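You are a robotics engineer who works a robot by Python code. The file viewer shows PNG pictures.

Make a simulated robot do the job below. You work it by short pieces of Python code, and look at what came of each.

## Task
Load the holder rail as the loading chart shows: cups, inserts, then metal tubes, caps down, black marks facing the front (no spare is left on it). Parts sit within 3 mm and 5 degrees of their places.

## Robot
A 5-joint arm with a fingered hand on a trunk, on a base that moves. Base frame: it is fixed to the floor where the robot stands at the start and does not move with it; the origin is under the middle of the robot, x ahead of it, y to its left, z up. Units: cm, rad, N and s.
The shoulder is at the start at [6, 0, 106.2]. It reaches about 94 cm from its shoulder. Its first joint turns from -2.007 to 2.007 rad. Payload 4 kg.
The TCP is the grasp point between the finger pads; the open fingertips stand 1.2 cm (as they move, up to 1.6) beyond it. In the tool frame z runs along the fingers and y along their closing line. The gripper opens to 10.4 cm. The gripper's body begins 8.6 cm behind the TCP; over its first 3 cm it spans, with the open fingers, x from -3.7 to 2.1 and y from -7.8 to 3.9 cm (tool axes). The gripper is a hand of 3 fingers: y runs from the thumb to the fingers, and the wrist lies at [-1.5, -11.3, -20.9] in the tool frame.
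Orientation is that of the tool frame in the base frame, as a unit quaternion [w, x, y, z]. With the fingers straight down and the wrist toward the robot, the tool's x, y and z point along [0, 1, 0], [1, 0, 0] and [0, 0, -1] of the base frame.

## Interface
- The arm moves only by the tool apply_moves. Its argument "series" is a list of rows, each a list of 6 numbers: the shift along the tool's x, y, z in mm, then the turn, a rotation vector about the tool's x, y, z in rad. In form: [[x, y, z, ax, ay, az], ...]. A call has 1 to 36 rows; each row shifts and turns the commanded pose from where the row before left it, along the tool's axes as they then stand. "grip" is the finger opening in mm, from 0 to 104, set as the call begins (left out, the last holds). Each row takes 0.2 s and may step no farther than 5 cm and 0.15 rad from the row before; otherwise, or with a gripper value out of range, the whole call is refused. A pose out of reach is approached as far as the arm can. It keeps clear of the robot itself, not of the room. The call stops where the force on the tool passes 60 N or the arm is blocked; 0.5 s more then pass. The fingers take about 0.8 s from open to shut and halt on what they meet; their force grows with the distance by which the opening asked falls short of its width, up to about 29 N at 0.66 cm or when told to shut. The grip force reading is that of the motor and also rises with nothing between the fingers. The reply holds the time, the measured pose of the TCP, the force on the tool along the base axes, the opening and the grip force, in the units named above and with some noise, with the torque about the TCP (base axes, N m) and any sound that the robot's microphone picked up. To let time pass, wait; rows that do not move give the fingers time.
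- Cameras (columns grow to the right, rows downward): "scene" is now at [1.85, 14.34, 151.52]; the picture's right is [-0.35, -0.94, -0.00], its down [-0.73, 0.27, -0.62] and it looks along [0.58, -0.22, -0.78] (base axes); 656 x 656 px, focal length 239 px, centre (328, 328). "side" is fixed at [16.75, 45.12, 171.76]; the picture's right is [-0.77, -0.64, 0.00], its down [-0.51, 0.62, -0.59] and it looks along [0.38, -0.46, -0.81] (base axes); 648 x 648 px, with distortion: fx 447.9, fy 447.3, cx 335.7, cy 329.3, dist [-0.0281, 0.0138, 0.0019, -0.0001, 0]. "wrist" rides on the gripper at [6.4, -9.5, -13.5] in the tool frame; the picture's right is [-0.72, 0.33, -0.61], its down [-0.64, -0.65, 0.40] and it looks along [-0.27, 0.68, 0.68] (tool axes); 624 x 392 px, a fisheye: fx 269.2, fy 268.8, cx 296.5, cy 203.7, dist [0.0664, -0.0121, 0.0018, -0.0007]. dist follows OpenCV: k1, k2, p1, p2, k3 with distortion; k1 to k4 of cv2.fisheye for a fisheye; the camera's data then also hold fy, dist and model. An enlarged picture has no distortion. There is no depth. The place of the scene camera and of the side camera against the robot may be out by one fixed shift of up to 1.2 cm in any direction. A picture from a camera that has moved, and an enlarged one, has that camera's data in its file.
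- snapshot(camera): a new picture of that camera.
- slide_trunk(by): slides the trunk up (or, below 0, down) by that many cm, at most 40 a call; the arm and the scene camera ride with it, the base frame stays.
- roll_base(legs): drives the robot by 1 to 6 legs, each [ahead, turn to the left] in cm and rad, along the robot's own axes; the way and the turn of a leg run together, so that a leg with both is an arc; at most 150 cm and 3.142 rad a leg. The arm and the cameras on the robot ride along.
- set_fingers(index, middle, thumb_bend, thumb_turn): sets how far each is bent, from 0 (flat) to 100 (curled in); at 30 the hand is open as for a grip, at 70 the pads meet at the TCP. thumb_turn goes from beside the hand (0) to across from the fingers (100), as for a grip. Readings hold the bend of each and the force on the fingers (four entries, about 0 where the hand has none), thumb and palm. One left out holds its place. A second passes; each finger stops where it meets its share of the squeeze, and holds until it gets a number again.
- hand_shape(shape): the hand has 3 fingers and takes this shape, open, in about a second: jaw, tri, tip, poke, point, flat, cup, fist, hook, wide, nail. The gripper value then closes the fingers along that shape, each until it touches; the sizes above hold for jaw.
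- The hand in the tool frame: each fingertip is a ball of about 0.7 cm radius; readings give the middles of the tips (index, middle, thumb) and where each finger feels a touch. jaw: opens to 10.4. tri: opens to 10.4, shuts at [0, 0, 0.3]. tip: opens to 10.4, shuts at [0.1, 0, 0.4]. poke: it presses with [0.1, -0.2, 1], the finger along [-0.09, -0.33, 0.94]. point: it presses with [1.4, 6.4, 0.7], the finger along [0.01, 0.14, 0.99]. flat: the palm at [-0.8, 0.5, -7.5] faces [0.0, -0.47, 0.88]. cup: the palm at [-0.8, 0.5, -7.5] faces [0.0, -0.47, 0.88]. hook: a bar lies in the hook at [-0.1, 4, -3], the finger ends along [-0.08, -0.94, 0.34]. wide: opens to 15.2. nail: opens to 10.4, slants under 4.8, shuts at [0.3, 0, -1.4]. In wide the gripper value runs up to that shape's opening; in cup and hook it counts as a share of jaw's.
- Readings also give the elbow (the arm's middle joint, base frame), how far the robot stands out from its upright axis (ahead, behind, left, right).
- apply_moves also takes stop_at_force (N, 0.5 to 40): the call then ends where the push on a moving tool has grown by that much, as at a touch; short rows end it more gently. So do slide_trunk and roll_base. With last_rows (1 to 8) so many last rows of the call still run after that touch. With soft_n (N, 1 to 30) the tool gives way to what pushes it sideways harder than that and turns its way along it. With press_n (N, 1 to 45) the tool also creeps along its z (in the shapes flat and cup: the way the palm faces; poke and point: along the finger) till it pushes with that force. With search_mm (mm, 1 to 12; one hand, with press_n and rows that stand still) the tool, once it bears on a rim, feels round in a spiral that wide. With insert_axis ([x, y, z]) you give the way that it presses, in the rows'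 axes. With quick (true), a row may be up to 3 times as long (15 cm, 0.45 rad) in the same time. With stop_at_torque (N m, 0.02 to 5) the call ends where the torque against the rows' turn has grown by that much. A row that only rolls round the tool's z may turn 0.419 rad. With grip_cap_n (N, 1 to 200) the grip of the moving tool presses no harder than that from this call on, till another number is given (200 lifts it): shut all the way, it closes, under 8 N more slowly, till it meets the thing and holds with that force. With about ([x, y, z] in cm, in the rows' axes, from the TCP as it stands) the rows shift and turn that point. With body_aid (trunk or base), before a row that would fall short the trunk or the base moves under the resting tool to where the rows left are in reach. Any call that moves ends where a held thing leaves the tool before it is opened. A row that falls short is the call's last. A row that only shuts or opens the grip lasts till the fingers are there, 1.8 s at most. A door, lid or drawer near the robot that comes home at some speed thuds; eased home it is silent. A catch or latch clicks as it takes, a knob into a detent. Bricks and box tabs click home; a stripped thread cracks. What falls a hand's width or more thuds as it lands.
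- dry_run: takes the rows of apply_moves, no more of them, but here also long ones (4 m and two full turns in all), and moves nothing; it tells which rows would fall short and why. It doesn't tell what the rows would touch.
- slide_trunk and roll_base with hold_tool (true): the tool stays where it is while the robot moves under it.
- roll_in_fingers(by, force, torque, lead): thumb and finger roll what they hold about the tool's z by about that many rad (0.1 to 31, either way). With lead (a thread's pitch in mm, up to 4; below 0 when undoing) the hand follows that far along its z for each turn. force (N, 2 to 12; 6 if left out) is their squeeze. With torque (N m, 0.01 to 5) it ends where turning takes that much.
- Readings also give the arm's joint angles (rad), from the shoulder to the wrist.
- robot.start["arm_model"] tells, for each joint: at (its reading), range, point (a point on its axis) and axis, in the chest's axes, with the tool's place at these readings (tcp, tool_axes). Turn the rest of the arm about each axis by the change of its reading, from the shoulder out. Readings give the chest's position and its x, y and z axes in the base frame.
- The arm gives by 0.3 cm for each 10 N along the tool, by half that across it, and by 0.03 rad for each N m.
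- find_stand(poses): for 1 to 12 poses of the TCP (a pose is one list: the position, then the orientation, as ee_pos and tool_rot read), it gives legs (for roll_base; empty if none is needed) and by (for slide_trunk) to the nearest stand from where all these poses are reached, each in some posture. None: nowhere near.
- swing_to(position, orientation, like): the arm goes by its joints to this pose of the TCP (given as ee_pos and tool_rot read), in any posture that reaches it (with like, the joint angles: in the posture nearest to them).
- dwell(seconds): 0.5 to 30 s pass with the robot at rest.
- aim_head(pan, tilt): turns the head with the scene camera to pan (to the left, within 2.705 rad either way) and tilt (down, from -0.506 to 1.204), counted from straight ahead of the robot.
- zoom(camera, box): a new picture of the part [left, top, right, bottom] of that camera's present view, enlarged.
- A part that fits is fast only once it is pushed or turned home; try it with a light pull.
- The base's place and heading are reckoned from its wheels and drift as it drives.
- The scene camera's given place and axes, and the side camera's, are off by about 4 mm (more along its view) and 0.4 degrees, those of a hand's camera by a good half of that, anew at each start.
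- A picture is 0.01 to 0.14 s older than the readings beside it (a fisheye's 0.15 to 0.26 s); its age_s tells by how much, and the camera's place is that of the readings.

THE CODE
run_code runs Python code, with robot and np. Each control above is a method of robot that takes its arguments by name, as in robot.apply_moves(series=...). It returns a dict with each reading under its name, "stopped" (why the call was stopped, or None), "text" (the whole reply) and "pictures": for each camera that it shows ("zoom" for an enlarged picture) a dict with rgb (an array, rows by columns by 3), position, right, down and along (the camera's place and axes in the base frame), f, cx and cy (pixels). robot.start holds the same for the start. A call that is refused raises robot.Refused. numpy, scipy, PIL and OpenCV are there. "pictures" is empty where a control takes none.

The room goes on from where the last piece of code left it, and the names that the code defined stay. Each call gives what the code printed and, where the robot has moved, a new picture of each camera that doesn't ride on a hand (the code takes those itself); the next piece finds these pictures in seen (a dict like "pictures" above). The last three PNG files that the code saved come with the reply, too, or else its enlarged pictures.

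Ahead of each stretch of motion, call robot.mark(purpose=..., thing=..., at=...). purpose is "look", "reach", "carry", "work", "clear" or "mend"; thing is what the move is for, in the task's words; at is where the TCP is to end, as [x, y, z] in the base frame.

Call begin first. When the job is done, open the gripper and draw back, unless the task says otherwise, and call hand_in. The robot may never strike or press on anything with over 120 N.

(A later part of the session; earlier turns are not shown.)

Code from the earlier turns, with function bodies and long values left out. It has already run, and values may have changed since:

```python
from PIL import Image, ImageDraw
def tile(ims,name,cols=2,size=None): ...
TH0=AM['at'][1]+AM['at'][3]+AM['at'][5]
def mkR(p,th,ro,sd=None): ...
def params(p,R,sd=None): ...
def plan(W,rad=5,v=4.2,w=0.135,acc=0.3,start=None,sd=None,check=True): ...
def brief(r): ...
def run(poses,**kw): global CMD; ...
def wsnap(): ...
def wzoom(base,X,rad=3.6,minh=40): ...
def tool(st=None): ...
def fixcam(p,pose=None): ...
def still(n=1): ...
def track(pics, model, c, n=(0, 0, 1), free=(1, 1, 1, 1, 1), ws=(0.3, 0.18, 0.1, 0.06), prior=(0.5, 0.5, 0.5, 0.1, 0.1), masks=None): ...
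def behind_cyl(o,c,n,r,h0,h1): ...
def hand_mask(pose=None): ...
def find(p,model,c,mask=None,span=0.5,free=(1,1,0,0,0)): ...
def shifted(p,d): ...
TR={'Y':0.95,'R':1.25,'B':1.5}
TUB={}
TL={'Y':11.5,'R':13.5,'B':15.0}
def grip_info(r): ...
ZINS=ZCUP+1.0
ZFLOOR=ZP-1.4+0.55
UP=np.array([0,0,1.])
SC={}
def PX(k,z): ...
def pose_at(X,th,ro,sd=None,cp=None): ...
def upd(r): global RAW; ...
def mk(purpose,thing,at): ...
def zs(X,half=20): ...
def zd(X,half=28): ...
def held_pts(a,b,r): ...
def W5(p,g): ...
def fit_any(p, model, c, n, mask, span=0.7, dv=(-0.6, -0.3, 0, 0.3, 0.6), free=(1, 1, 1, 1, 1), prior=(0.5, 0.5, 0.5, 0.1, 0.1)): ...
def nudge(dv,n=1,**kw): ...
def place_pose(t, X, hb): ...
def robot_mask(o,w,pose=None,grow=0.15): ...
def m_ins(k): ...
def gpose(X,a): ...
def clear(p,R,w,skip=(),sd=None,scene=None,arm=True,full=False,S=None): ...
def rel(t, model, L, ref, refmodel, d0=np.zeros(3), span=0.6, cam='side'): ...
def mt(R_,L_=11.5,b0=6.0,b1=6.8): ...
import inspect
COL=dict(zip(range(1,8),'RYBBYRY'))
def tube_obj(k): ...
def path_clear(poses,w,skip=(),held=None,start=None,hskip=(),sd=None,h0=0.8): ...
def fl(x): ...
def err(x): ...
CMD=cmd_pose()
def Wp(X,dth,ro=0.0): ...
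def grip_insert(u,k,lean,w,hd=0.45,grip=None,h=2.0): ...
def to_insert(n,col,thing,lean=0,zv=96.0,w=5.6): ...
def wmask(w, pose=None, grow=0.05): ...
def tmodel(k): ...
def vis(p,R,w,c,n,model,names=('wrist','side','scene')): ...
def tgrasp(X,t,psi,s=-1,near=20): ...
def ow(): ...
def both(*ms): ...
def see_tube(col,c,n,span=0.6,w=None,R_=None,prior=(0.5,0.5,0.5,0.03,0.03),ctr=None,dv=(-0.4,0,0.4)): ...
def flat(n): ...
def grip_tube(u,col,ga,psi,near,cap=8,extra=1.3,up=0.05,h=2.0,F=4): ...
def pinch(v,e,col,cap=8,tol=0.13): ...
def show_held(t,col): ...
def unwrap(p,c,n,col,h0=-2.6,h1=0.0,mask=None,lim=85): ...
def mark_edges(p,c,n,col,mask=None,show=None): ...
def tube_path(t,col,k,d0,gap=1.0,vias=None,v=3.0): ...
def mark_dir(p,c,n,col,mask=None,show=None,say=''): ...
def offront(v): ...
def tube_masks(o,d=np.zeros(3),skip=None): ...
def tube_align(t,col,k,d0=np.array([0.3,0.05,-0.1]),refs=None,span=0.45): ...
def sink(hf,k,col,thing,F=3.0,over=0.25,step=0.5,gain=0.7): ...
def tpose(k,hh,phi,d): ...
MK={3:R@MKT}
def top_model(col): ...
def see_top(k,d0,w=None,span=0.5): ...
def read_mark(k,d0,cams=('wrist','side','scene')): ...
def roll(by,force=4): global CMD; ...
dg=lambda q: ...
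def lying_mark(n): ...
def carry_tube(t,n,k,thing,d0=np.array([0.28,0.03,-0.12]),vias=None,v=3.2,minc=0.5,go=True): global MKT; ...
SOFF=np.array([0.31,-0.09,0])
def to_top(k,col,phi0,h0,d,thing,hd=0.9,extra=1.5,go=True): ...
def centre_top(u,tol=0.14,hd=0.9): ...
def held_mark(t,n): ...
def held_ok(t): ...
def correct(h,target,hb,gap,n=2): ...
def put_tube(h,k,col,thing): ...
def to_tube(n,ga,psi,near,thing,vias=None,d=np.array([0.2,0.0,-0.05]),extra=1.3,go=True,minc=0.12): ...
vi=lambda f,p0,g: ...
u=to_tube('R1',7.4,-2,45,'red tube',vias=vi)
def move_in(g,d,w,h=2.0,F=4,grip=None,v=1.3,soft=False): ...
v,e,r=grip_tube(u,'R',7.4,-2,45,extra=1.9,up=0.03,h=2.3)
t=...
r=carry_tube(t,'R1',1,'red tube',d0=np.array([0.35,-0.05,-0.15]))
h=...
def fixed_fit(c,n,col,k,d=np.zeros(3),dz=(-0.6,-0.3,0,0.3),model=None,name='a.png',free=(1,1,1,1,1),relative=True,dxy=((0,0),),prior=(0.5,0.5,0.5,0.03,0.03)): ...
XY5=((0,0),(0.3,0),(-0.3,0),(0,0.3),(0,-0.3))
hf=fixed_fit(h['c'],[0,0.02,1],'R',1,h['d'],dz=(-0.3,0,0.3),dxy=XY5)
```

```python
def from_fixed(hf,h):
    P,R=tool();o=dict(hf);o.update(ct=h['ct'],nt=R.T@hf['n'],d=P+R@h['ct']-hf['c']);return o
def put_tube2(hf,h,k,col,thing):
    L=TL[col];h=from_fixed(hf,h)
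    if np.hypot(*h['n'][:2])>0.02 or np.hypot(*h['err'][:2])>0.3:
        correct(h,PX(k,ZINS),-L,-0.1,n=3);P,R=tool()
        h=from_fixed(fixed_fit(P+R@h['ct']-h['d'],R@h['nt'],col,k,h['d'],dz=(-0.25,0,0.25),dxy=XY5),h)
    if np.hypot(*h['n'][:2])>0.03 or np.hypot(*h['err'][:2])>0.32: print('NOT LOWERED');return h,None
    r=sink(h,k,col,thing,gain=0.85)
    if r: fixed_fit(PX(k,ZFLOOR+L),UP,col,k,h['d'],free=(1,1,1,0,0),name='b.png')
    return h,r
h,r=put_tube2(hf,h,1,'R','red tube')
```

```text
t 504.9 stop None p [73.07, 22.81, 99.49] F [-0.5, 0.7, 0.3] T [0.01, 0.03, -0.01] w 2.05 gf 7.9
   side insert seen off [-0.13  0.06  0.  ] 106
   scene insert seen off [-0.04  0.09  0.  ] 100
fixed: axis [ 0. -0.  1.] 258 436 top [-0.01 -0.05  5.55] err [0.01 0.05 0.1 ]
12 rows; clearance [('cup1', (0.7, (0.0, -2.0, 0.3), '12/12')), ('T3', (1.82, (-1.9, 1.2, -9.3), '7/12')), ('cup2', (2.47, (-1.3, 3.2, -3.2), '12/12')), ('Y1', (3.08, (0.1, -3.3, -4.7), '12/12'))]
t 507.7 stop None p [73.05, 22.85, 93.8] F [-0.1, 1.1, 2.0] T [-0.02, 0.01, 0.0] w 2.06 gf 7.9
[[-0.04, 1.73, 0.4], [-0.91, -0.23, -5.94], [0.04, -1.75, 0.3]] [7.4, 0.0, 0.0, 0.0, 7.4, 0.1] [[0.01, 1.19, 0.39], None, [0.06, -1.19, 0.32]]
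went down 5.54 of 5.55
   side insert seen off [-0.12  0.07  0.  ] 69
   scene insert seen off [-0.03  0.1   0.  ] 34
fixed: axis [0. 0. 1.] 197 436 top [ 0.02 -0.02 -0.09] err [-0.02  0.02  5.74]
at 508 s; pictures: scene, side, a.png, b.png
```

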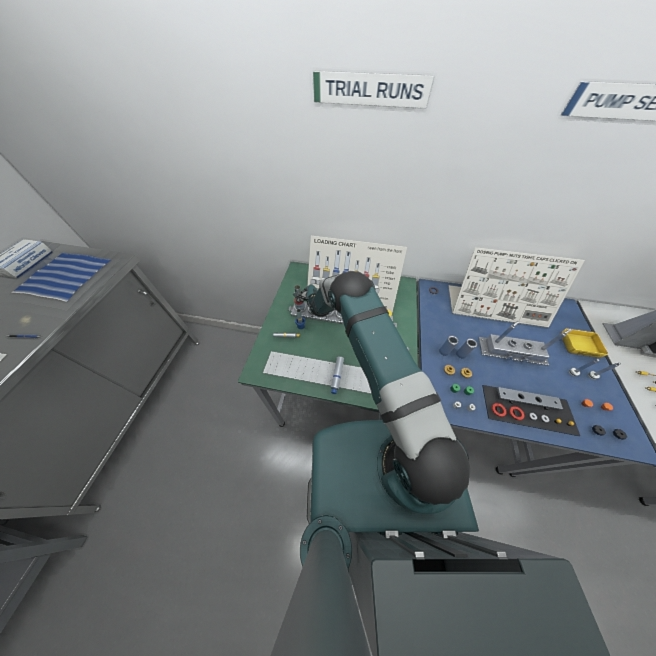

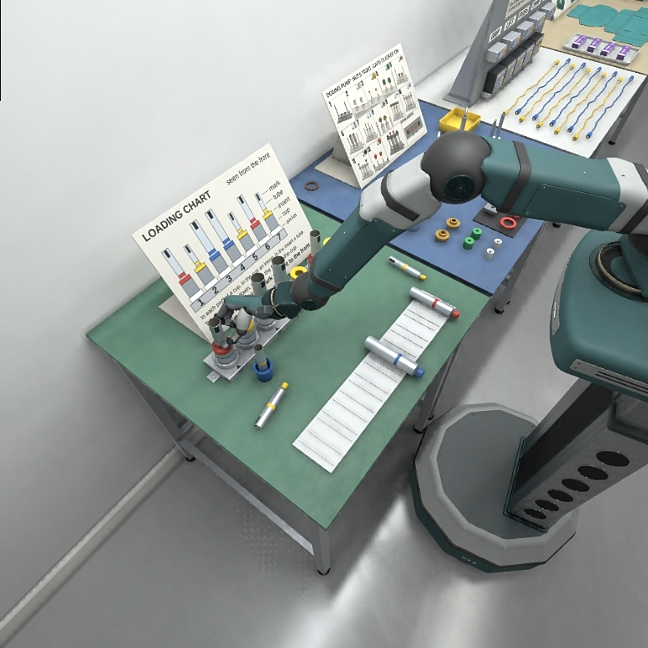

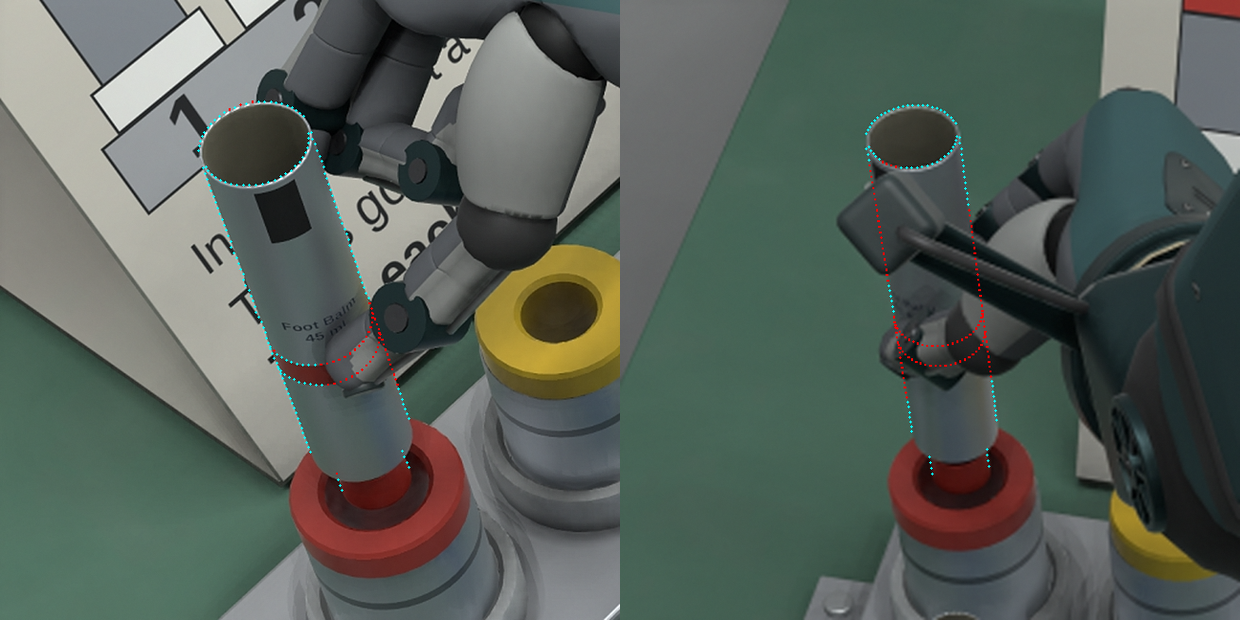

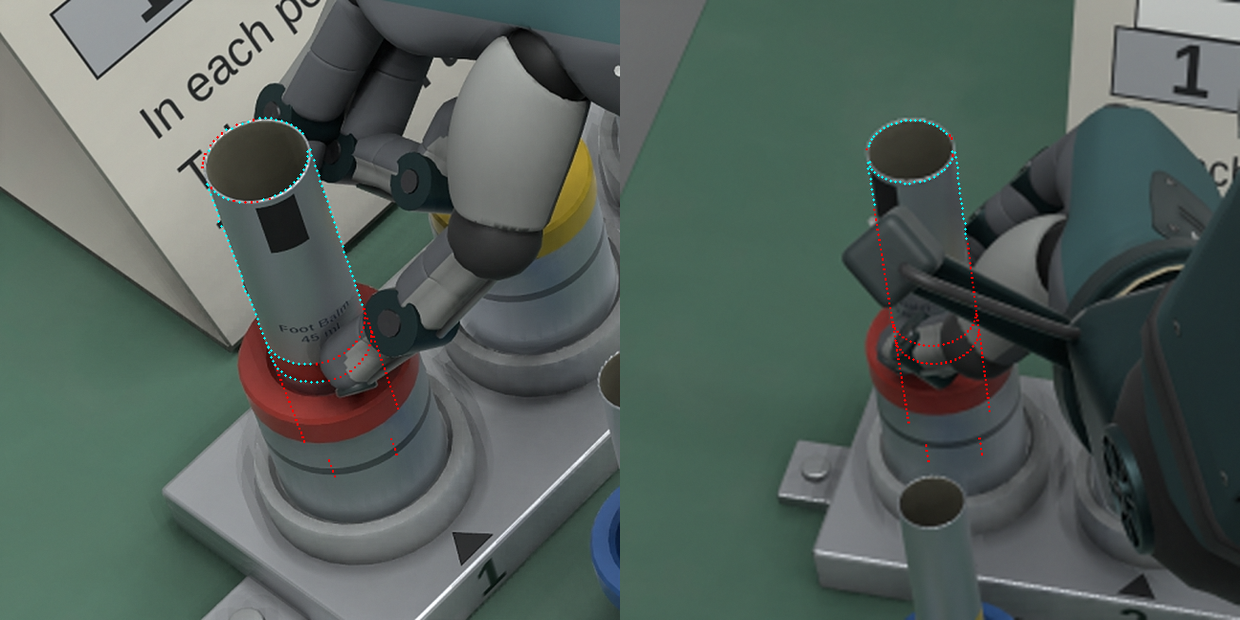

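```python
print(h['d']);DT=np.array([0.22,0.2,-0.1])
r=to_top(1,'R',43,7.3,DT,'red tube')
if r: o,u=read_mark(1,DT,cams=('wrist','side'));print(o)
```

```text
[ 0.33  0.25 -0.17]
12 rows; clearance [('T1', (0.61, (0.1, 2.7, 0.4), '1/20')), ('cup1', (1.35, (0.0, -2.7, 0.3), '1/20')), ('T3', (1.48, (-1.9, 1.2, -9.3), '2/20')), ('cup2', (2.83, (-1.3, 3.2, -3.2), '1/20')), ('Y1', (3.77, (0.0, -3.4, -1.4), '2/20'))]
t 509.0 stop None p [73.02, 22.73, 93.54] F [0.4, 0.3, 0.5] T [-0.01, 0.01, 0.0] w 4.0 gf 0.0
t 512.0 stop None p [73.38, 22.97, 99.3] F [-0.3, -0.4, -0.7] T [0.01, -0.02, -0.01] w 3.97 gf 0.0
top [ 0.31  0.38 -0.16] [0.01 0.01 1.  ] 143 162 in tool [ 0.28  0.22 -0.45]
wrist edges -51.3 -5.8 width 45.5 off front -26.8
   side [-0.07  0.09 -0.09] 84 88
side edges -18.5 25.8 width 44.4 off front -25.4
{'wrist': -26.8, 'side': -25.4}
at 512 s; pictures: scene, side, a.png, b.png
```

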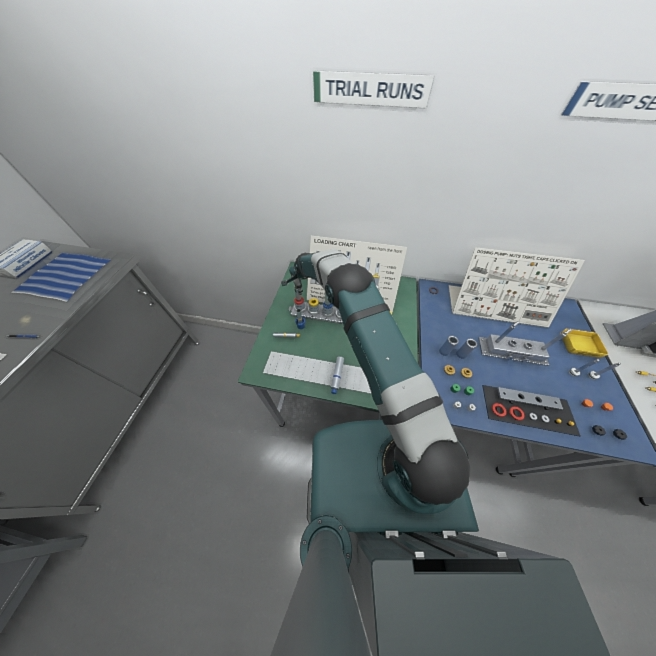

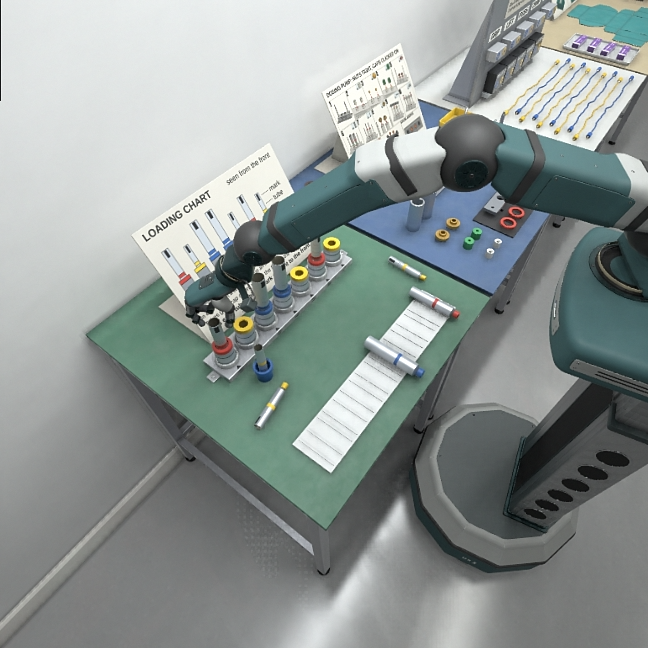

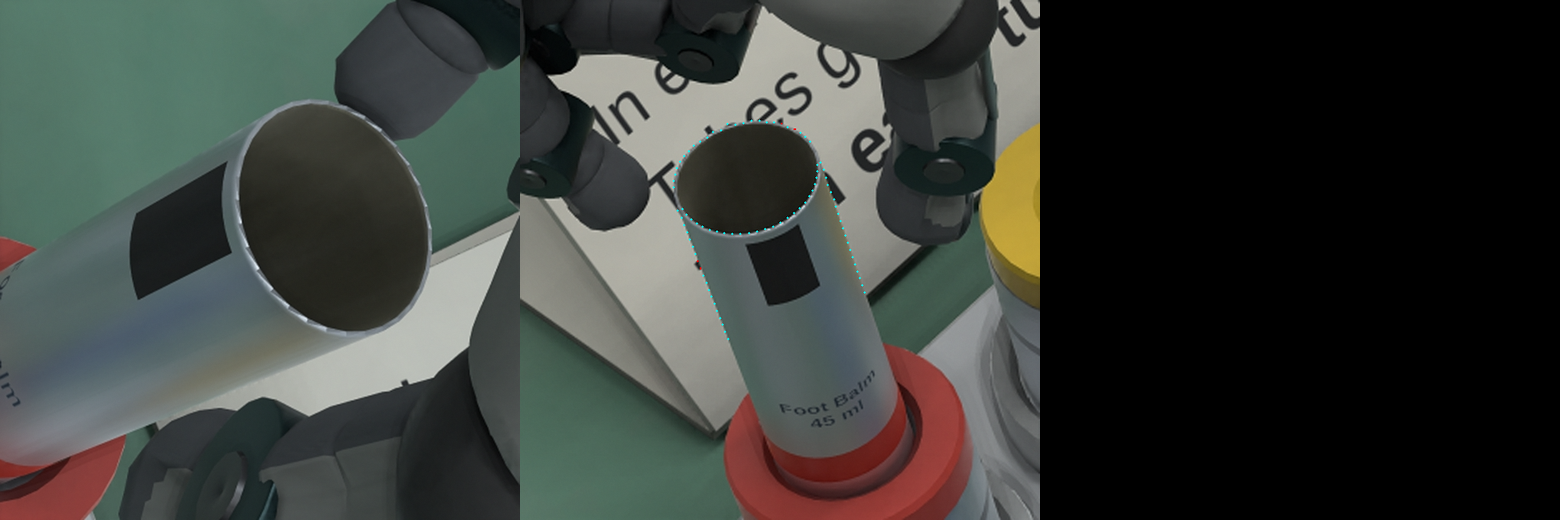

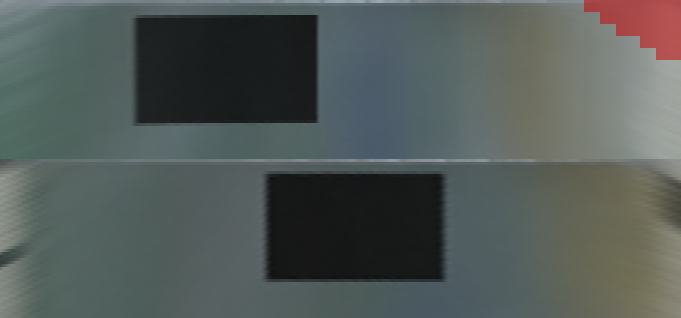

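```python
def centre_top(u,tol=0.16,hd=0.9,gain=0.75):
    P,R=tool();e=u['c']-[0,0,hd]-(P+R@np.array([0.0,0.08,0.36]));e[2]=e[2] if abs(e[2])>0.22 else 0
    if np.linalg.norm(e)>tol: nudge(gain*e,1)
mk('work','red tube',CMD[0]);centre_top(u)
r=roll(np.radians(-26)/1.32)
o,u=read_mark(1,DT,cams=('wrist','side'));print(o)
```

```text
t 512.5 stop None p [73.3, 23.16, 99.34] F [-0.4, 0.8, -0.2] T [0.03, 0.03, 0.02] w 3.97 gf 0.0
t 520.1 asked -0.34 rolled -0.367 strokes 2 stop None F [0.02, 0.03, 0.23] w 2.74
[[0.01, 2.09, 0.42], [-0.89, -0.3, -4.68], [-0.06, -2.22, 0.24]] [0.0, 0.1, 0.0, 0.0, 0.0, 0.0] None
top [ 0.29  0.3  -0.12] [0.01 0.01 1.  ] 119 162 in tool [-0.06  0.04 -0.55]
wrist edges -17.6 None width None off front 4.5
   side [-0.08 -0.02 -0.02] 78 88
side edges 12.1 56.7 width 44.6 off front 5.2
{'wrist': 4.5, 'side': 5.2}
at 520 s; pictures: scene, side, a.png, b.png
```

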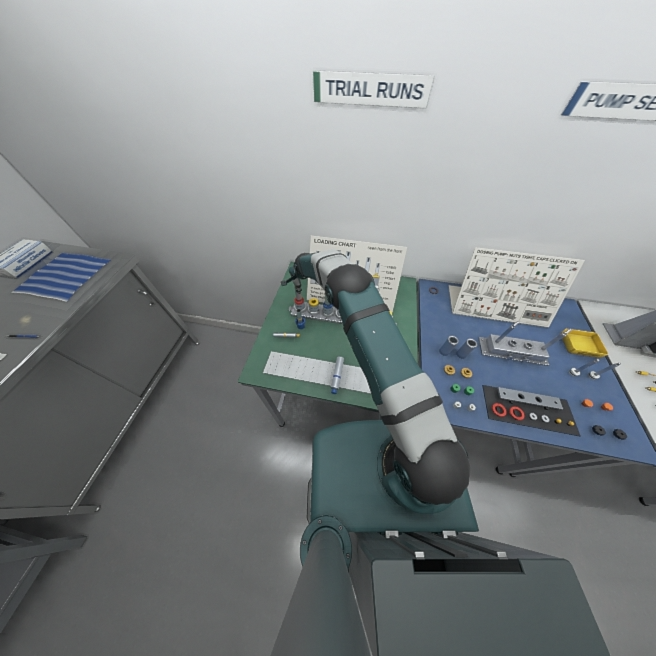

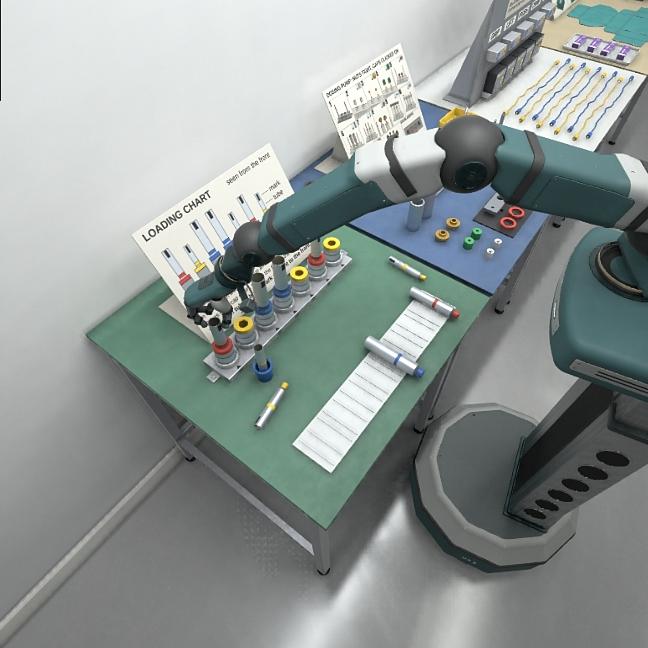

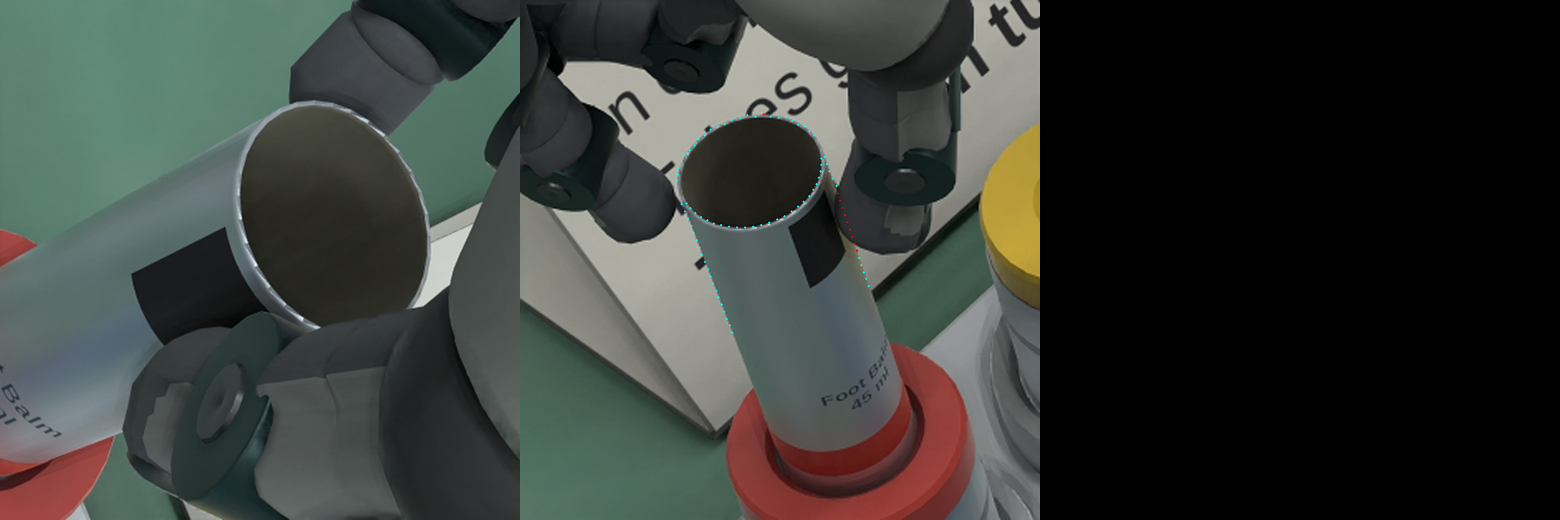

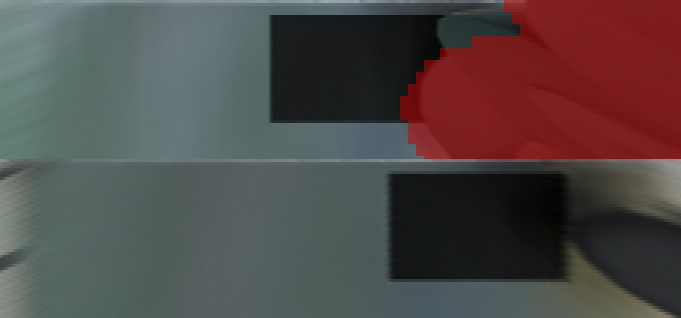

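```python
r=roll(0.1)
o,u=read_mark(1,DT,cams=('wrist','side'));print(o)
```

```text
t 525.1 asked 0.10 rolled 0.087 strokes 1 stop None F [0.06, -0.04, 0.08] w 2.15
[[0.57, 2.08, 0.46], [-0.91, -0.25, -4.7], [-0.52, -2.15, 0.33]] [0.0, 0.0, 0.0, 0.0, 0.0, 0.1] None
top [ 0.45  0.14 -0.18] [0.01 0.01 1.  ] 120 162 in tool [-0.14  0.07 -0.5 ]
wrist edges -20.8 24.1 width 44.9 off front 1.3
   side [-0.1   0.04 -0.05] 76 88
side edges 8.1 52.1 width 44.0 off front 1.1
{'wrist': 1.3, 'side': 1.1}
at 525 s; pictures: scene, side, a.png, b.png
```

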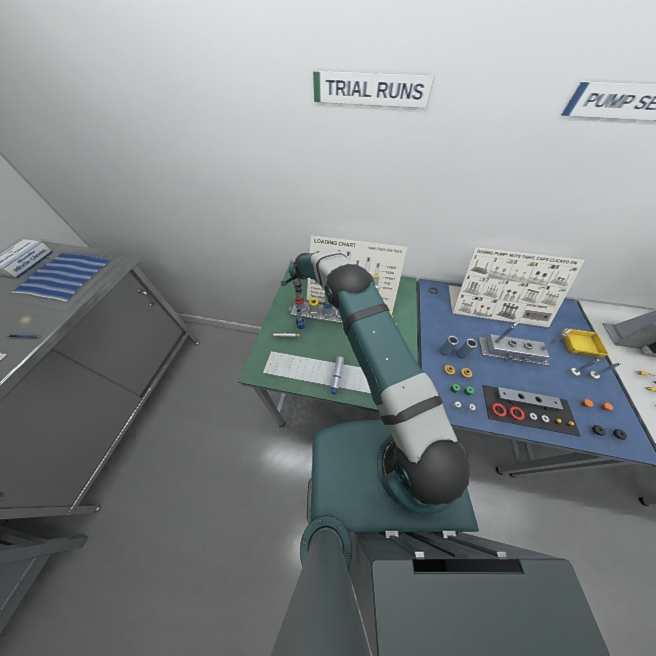

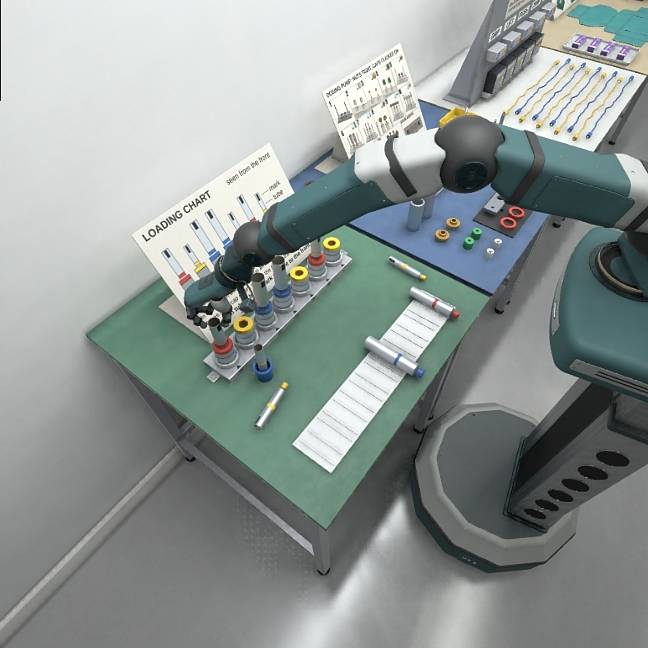

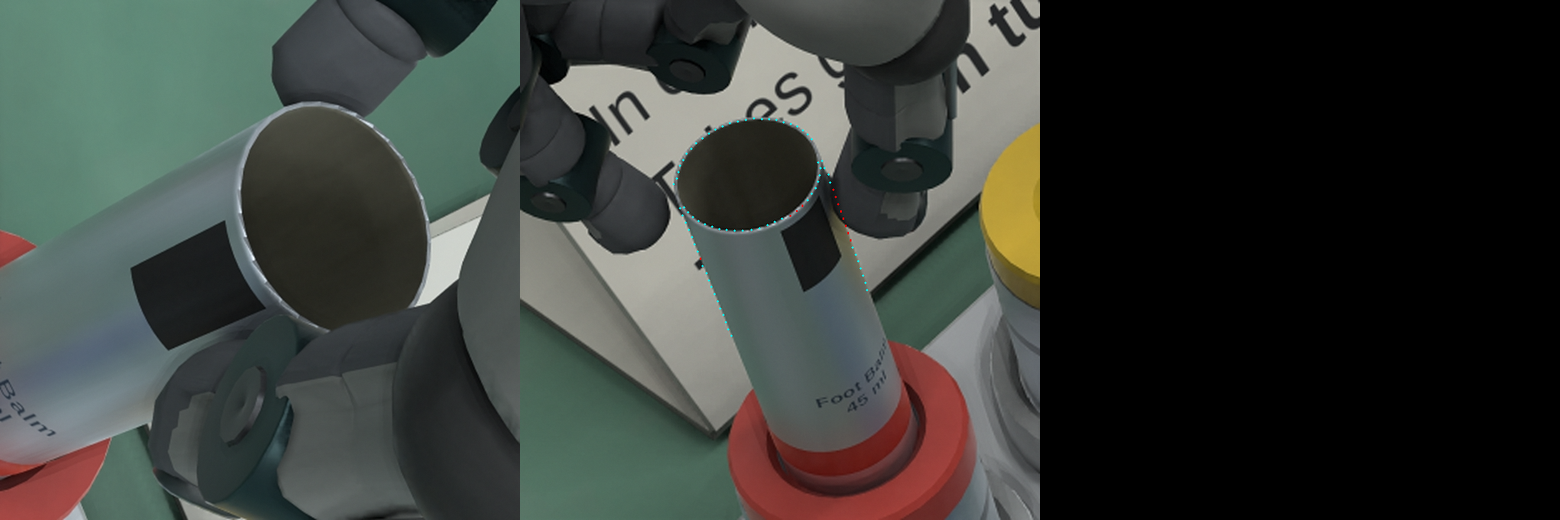

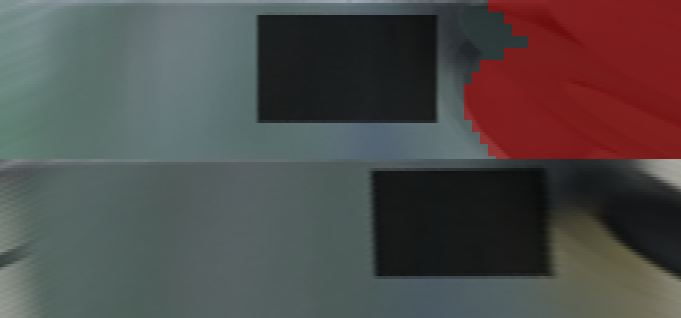

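```python
MK[1]=1.2
DT=np.array([0.3,0.1,-0.1]);top=TUB['Y1']['end']
g=gpose(top+DT-[0,0,1.0],0);p0=CMD[0];th,ro,_=params(*CMD)
print(clear(g['p']-DT,g['R'],3.4,full=True))
p,R=pose_at(PX(2,ZFLOOR+10.5),TH0,0);print(clear(p,R,3.4,skip=('Y1',),full=True))
poses=plan([[*(p0+[0,0,3.2]),th,ro],W5(g['p']+[0.5,0,7.5],g),W5(g['p']+[0,0,3.0],g)],v=3.2,rad=3);c=path_clear(poses,3.8)
if c>0.1:
    mk('reach','yellow tube',g['p']);r=run(poses+[poses[-1]]*2,grip=38)
    w=fixcam(wsnap());q=fixcam(wzoom(w,top+DT-[0,0,3.2],4.2));u=fit_any(q,mt(0.928),top+DT,UP,both(hand_mask(),wmask(ow())),span=0.7,dv=(-0.4,0,0.4),prior=(0.5,0.5,0.5,0.05,0.05))
    print(u['c']-top,u['n'].round(3),u['good'],u['tot']);tile(u['ims']+[zd(top-[0,0,4],30)['rgb']],'a.png',2,620)
```

```text
[(0.69, 'Y1', (0.0, -2.4, 0.3)), (3.6, 'T1', (-1.4, 3.2, -4.8)), (4.75, 'cup1', (0.2, 2.6, 0.1)), (5.4, 'IB1', (0.1, 2.4, 0.4))]
[(3.01, 'T3', (0.1, -3.1, -6.0)), (3.04, 'T1', (0.8, 4.3, -3.5)), (4.13, 'cup2', (0.1, 2.4, 0.4)), (5.27, 'cup3', (0.0, -2.4, 0.3))]
8 rows; clearance [('T1', (0.29, (0.0, -2.6, 0.3), '1/14')), ('Y1', (1.62, (0.0, -2.6, 0.3), '14/14')), ('cup1', (6.21, (0.1, 2.6, 0.4), '14/14')), ('cup2', (7.56, (0.0, -2.6, 0.3), '1/14')), ('T3', (9.36, (0.0, -3.4, -1.3), '3/14'))]
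t 527.3 stop None p [64.94, 19.31, 97.82] F [0.6, 1.1, 0.0] T [-0.01, 0.01, -0.03] w 3.68 gf 0.1
[0.2  0.21 0.09] [-0.  0.  1.] 155 164
at 527 s; pictures: scene, side, a.png
```

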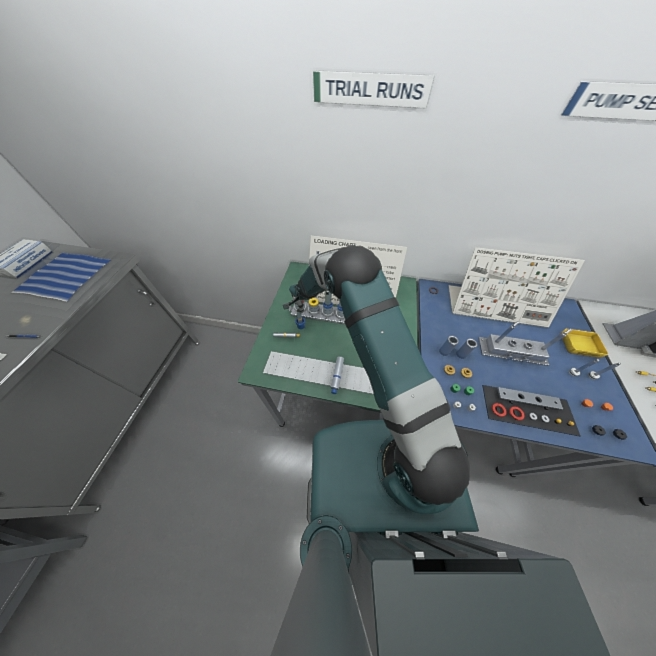

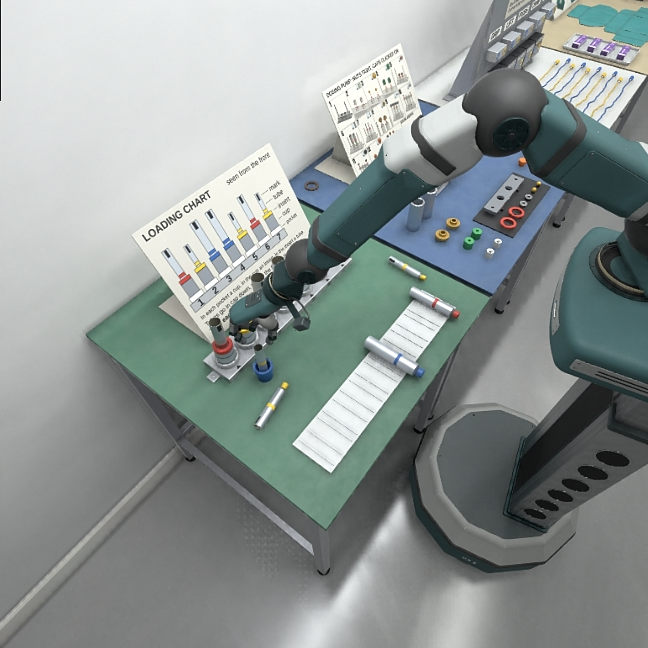

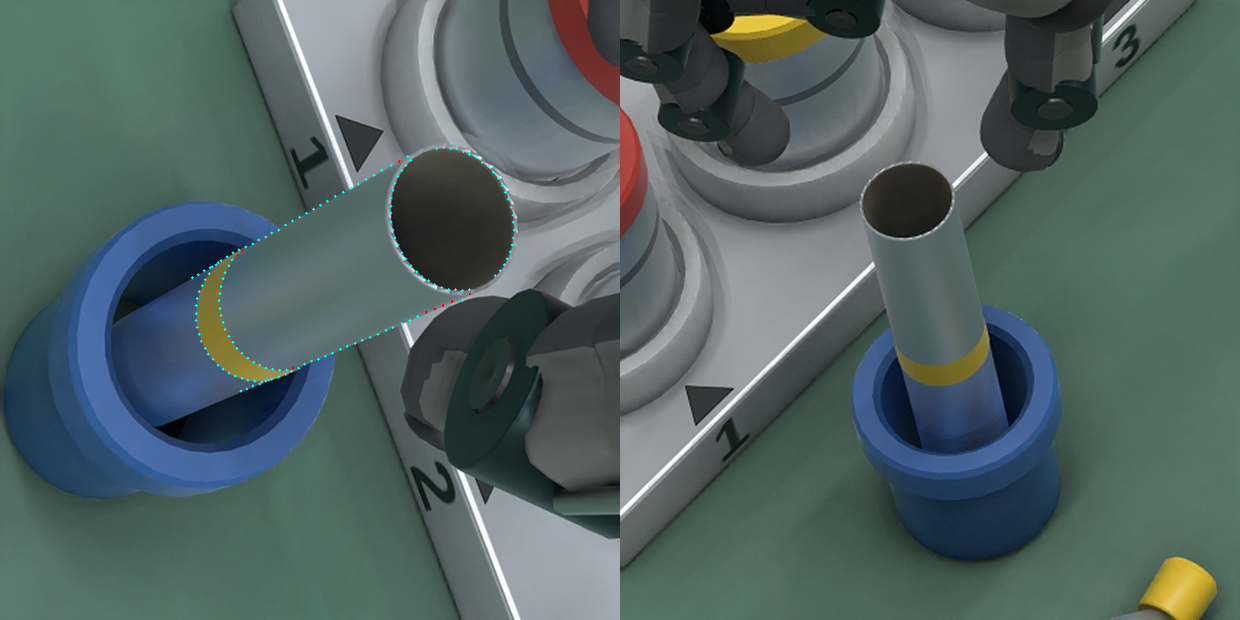

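```python
def see_up(c,n=UP,span=0.45,prior=(0.4,0.4,0.4,0.05,0.05),L=11.5):
    w=fixcam(wsnap());q=fixcam(wzoom(w,np.array(c)-3.6*np.array(n),4.6));u=fit_any(q,mt(0.928),c,n,both(hand_mask(),wmask(ow())),span=span,dv=(-0.3,0,0.3),prior=prior)
    P,R=tool();u.update(w=w,ct=R.T@(u['c']-P),nt=R.T@u['n']);print('top in tool',u['ct'],'axis',u['n'].round(3),u['good'],u['tot']);Image.fromarray(u['ims'][0]).save('a.png');return u
g=gpose(u['c']-[0,0,1.1],0);g['p']=g['p']+g['R']@np.array([0.06,-0.06,0]);r=move_in(g,UP,3.8)
v=see_up(u['c']);P,R=tool();e=v['c']-[0,0,1.1]-(P+R@np.array([0,0.06,0.36]));e[2]*=abs(e[2])>0.25;print(R.T@e)
if np.linalg.norm(e)>0.17: r=nudge(0.7*e,1,grip=0,grip_cap_n=6)
else: r=run(still(1),grip=0,grip_cap_n=6)
if min(r['finger forces'][0],r['finger forces'][4])<2: r=upd(robot.dwell(seconds=0.7));brief(r)
grip_info(r);t=see_up(v['c'])
```

```text
4 rows; clearance [('Y1', (0.67, (0.0, -2.6, 0.3), '3/4')), ('T1', (3.36, (-1.3, 3.2, -3.2), '1/4')), ('cup1', (4.46, (0.1, 2.6, 0.4), '4/4')), ('IB1', (5.4, (0.0, -2.6, 0.3), '4/4')), ('cup2', (7.53, (0.1, 2.6, 0.4), '1/4'))]
t 529.1 stop None p [64.71, 19.25, 94.89] F [0.7, -0.5, 0.5] T [-0.02, 0.01, -0.03] w 3.68 gf 0.1
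top in tool [-0.05  0.12 -0.72] axis [0. 0. 1.] 131 164
[-0.05  0.06  0.  ]
t 530.9 stop None p [64.71, 19.25, 94.89] F [-1.3, -0.2, -0.1] T [0.0, -0.01, 0.0] w 1.42 gf 5.6
[[0.08, 1.16, 0.42], [-0.88, -0.44, -5.16], [-0.03, -1.68, 0.29]] [5.3, 0.0, 0.0, 0.1, 5.2, 0.0] [[0.1, 0.69, 0.38], None, [-0.09, -1.12, 0.26]]
top in tool [ 0.03 -0.2  -0.92] axis [-0.02 -0.01  1.  ] 115 164
at 531 s; pictures: scene, side, a.png
```

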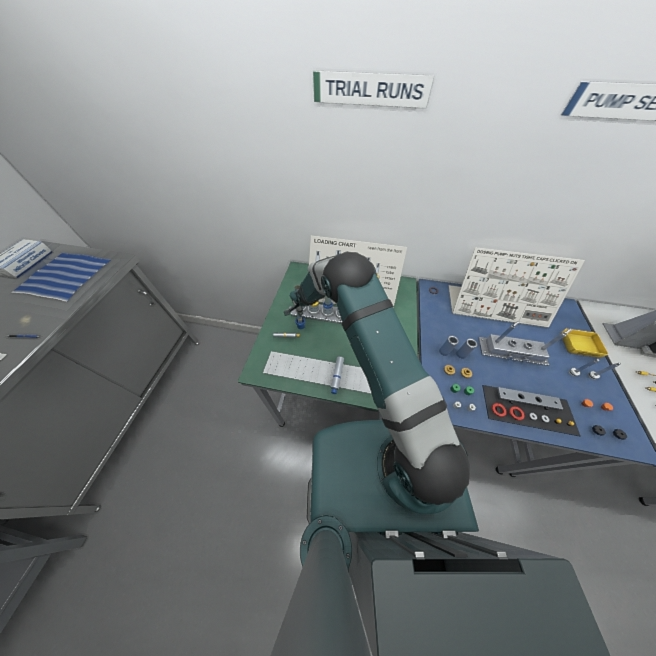

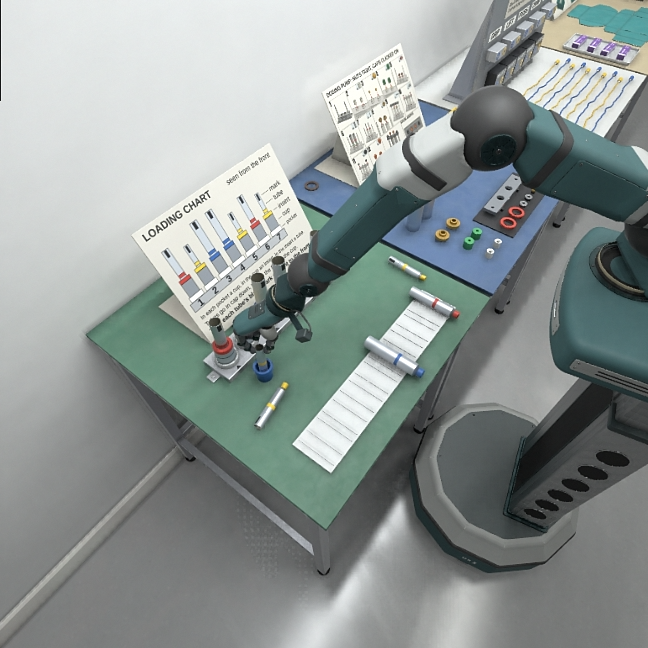

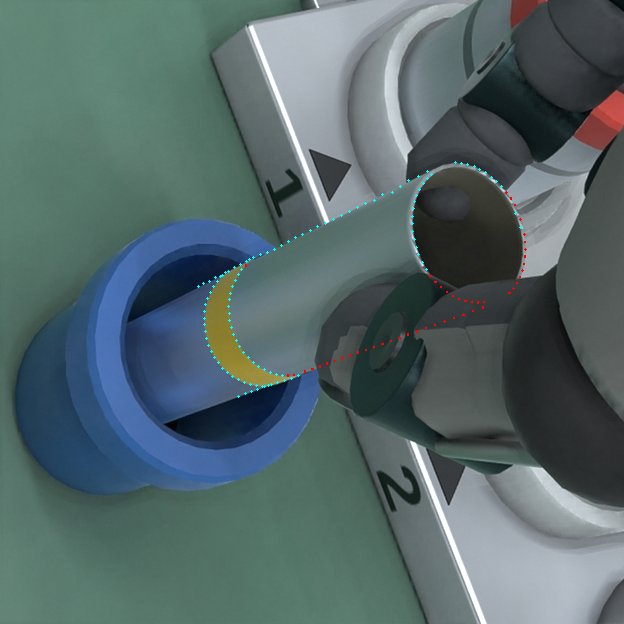

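```python
p0=CMD[0];th,ro,_=params(*CMD);d0=np.array([0.35,0.0,-0.12])
gp=place_pose(t,PX(2,ZINS+1.0)+d0,-11.5)
poses=plan([[*(p0+[0,0,7.0]),th,ro],[*(p0[:2]+0.35*(gp['p']-p0)[:2]),gp['p'][2]+0.8,th,ro],W5(gp['p'],gp)],v=2.4,rad=2.2,acc=0.3)
c=path_clear(poses,1.9,('Y1',),held=held_pts(t['ct'],t['ct']-11.5*t['nt'],0.93),hskip=('table','IB1'))
print([round(float(x),2) for p,R in poses[:7] for x in (np.hypot(*(p-p0)[:2]),(p-p0)[2])])
if c>0.5:
    mk('carry','yellow tube',gp['p']);r=run(poses+[poses[-1]]*2);grip_info(r);SC.pop('Y1',None)
    P,R=tool();hf=fixed_fit(P+R@t['ct']-d0,R@t['nt'],'Y',2,d0,dz=(-0.3,0,0.3),dxy=XY5,name='b.png')
    h2,h1=rel(t,mt(0.928),11.5,PX(2,ZINS),m_ins('Y')[:4],d0=d0,cam=None)
```

```text
11 rows; clearance [('held-cup2', (0.88, '18/18')), ('held-cup1', (2.96, '14/18')), ('T1', (3.53, (-1.4, 3.2, -4.8), '1/18')), ('held-cup3', (3.55, '18/18')), ('held-T1', (3.61, '14/18')), ('held-rail', (3.75, '2/18'))]
[0.0, 0.51, 0.0, 1.67, 0.0, 3.47, 0.07, 5.61, 0.97, 7.52, 2.69, 8.77, 4.76, 9.3]
t 533.6 stop None p [74.56, 16.35, 103.55] F [-1.0, -0.8, 0.7] T [-0.04, 0.0, 0.0] w 1.37 gf 5.9
[[0.08, 1.16, 0.42], [-0.78, -0.28, -5.9], [0.0, -1.57, 0.3]] [5.1, 0.0, 0.0, 0.0, 5.3, 0.0] [[-0.04, 0.84, 0.41], None, [0.02, -1.07, 0.28]]
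   side insert seen off [ 0.05 -0.13  0.  ] 116
   scene insert seen off [ 0.09 -0.11  0.  ] 130
fixed: axis [0.02 0.01 1.  ] 319 396 top [ 0.31 -0.07  6.32] err [-0.03  0.19 -0.68]
axis [0.02 0.01 1.  ] 123 ref [ 0.44 -0.05  0.23] 107 170 err [ 0.03  0.16 -0.63]
at 534 s; pictures: scene, side, b.png, a.png
```

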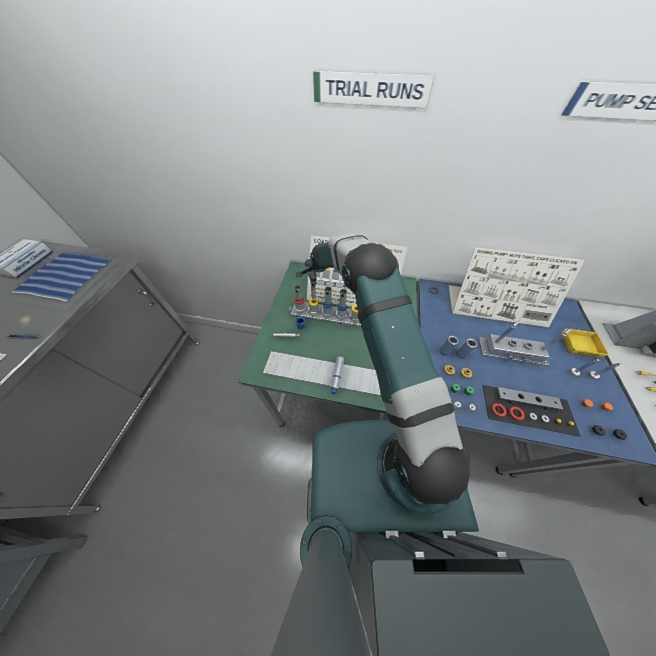

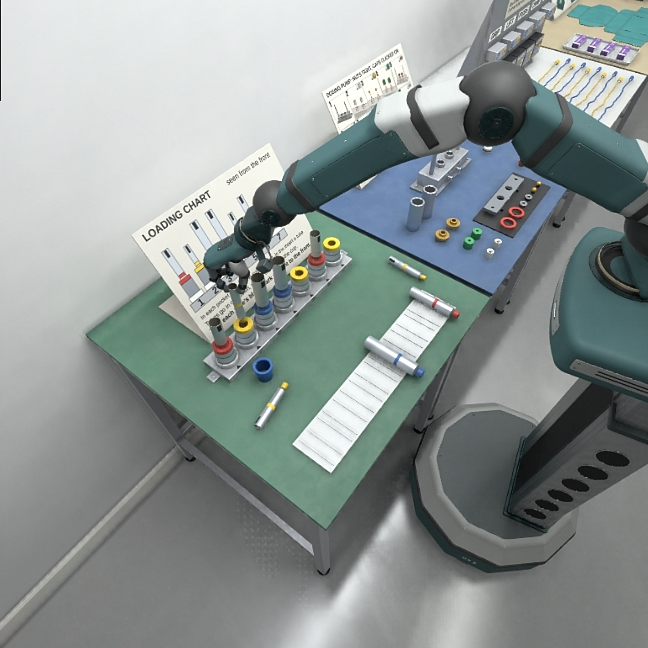

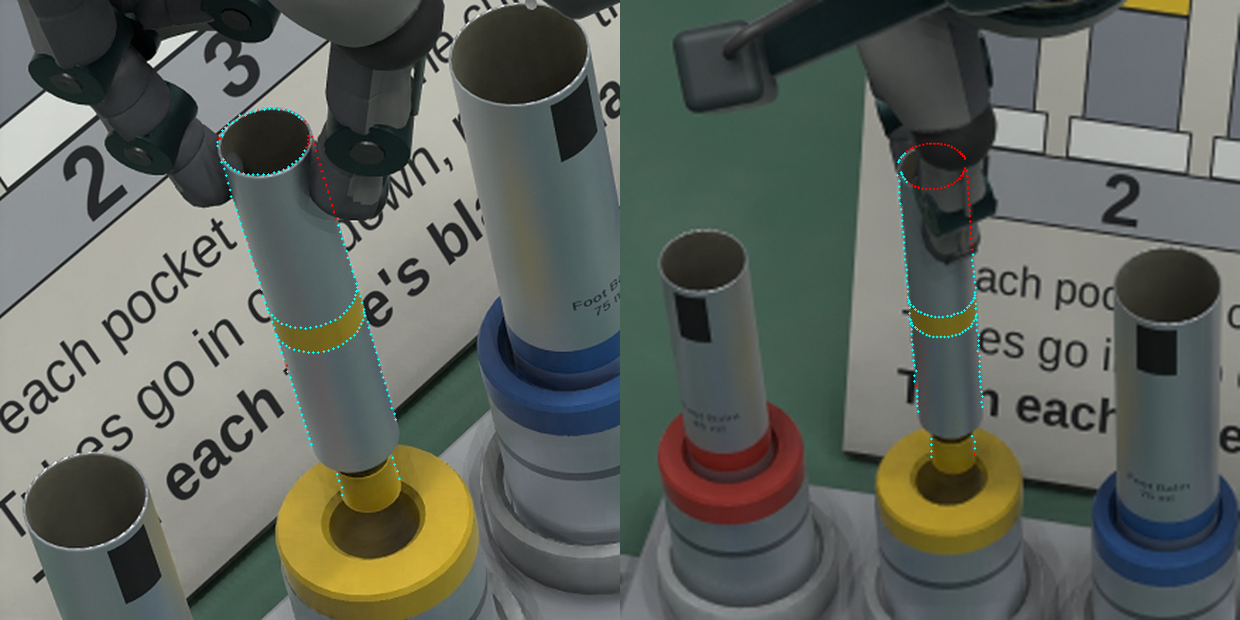

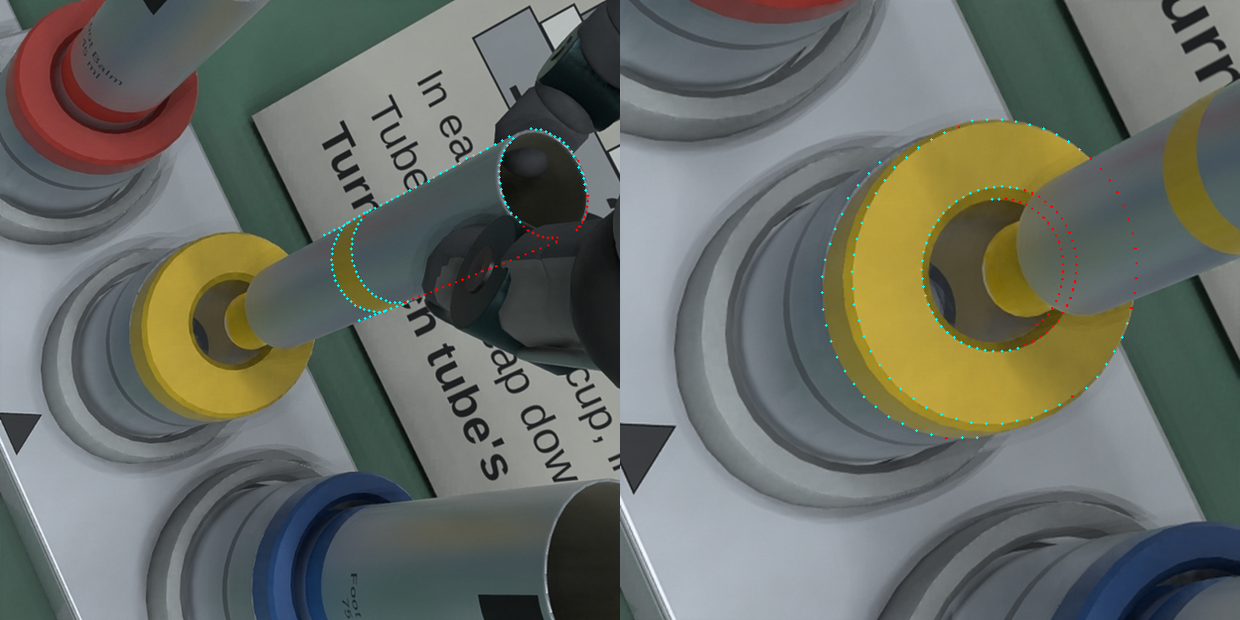

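```python
def sink_top(hf,k,thing,F=2.5,over=0.25,step=0.5,gain=0.9):
    L=11.5;e=hf['err'][:2];top=PX(k,0)[:2]-(hf['c']-hf['n'])[:2];dep=hf['c'][2]-L-ZFLOOR;gap=-hf['err'][2];p,R=CMD;th,ro,_=params(p,R);z0=tool()[0][2]
    P=[p+[*(gain*(e+(top-e)*np.clip((d-gap-1.5)/2.5,0,1))),-d] for d in np.linspace(min(0.3,max(0.1,gap-0.1)),dep+over,int(np.ceil((dep+over)/step))+1)]
    poses=[(x,mkR(x,th,ro)) for x in P];bias=CMD[0]-tool()[0]
    c=path_clear([(a-bias+[0,0,over],b) for a,b in poses],1.9,start=tool())
    if c<0.3: print('NOT MOVED');return
    mk('carry',thing,P[-1]);r=run(poses,stop_at_force=F);grip_info(r);print('went down %.2f of %.2f'%(z0-tool()[0][2],dep));return r
r=sink_top(hf,2,'yellow tube')
hf=fixed_fit(PX(2,ZFLOOR+11.5),UP,'Y',2,d0,free=(1,1,1,0,0),name='b.png')
```

```text
15 rows; clearance [('T3', (2.97, (0.1, -2.8, -6.0), '15/15')), ('T1', (3.13, (0.8, 3.9, -3.3), '15/15')), ('cup2', (4.08, (0.1, 1.7, 0.4), '15/15')), ('cup1', (5.37, (0.1, 1.7, 0.4), '15/15')), ('T4', (9.84, (0.0, -2.6, -1.3), '3/15'))]
t 537.5 stop stopped in row 15: the force on the tool changed by as much as was asked; the commanded pose now lies on the row's line, as far along as the tool got p [74.21, 16.5, 97.25] F [0.6, 0.8, 1.0] T [0.01, -0.03, -0.02] w 1.53 gf 5.9
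[[0.0, 1.21, 0.41], [-0.78, -0.28, -5.9], [0.1, -1.65, 0.18]] [5.8, 0.0, 0.0, 0.0, 5.7, 0.0] [[0.04, 0.68, 0.43], None, [0.04, -1.04, 0.23]]
went down 6.43 of 6.32
   side insert seen off [-0.01 -0.14  0.  ] 106
   scene insert seen off [ 0.03 -0.11  0.  ] 112
fixed: axis [0. 0. 1.] 219 396 top [0.04 0.06 0.01] err [-0.04 -0.06  5.64]
at 538 s; pictures: scene, side, b.png
```

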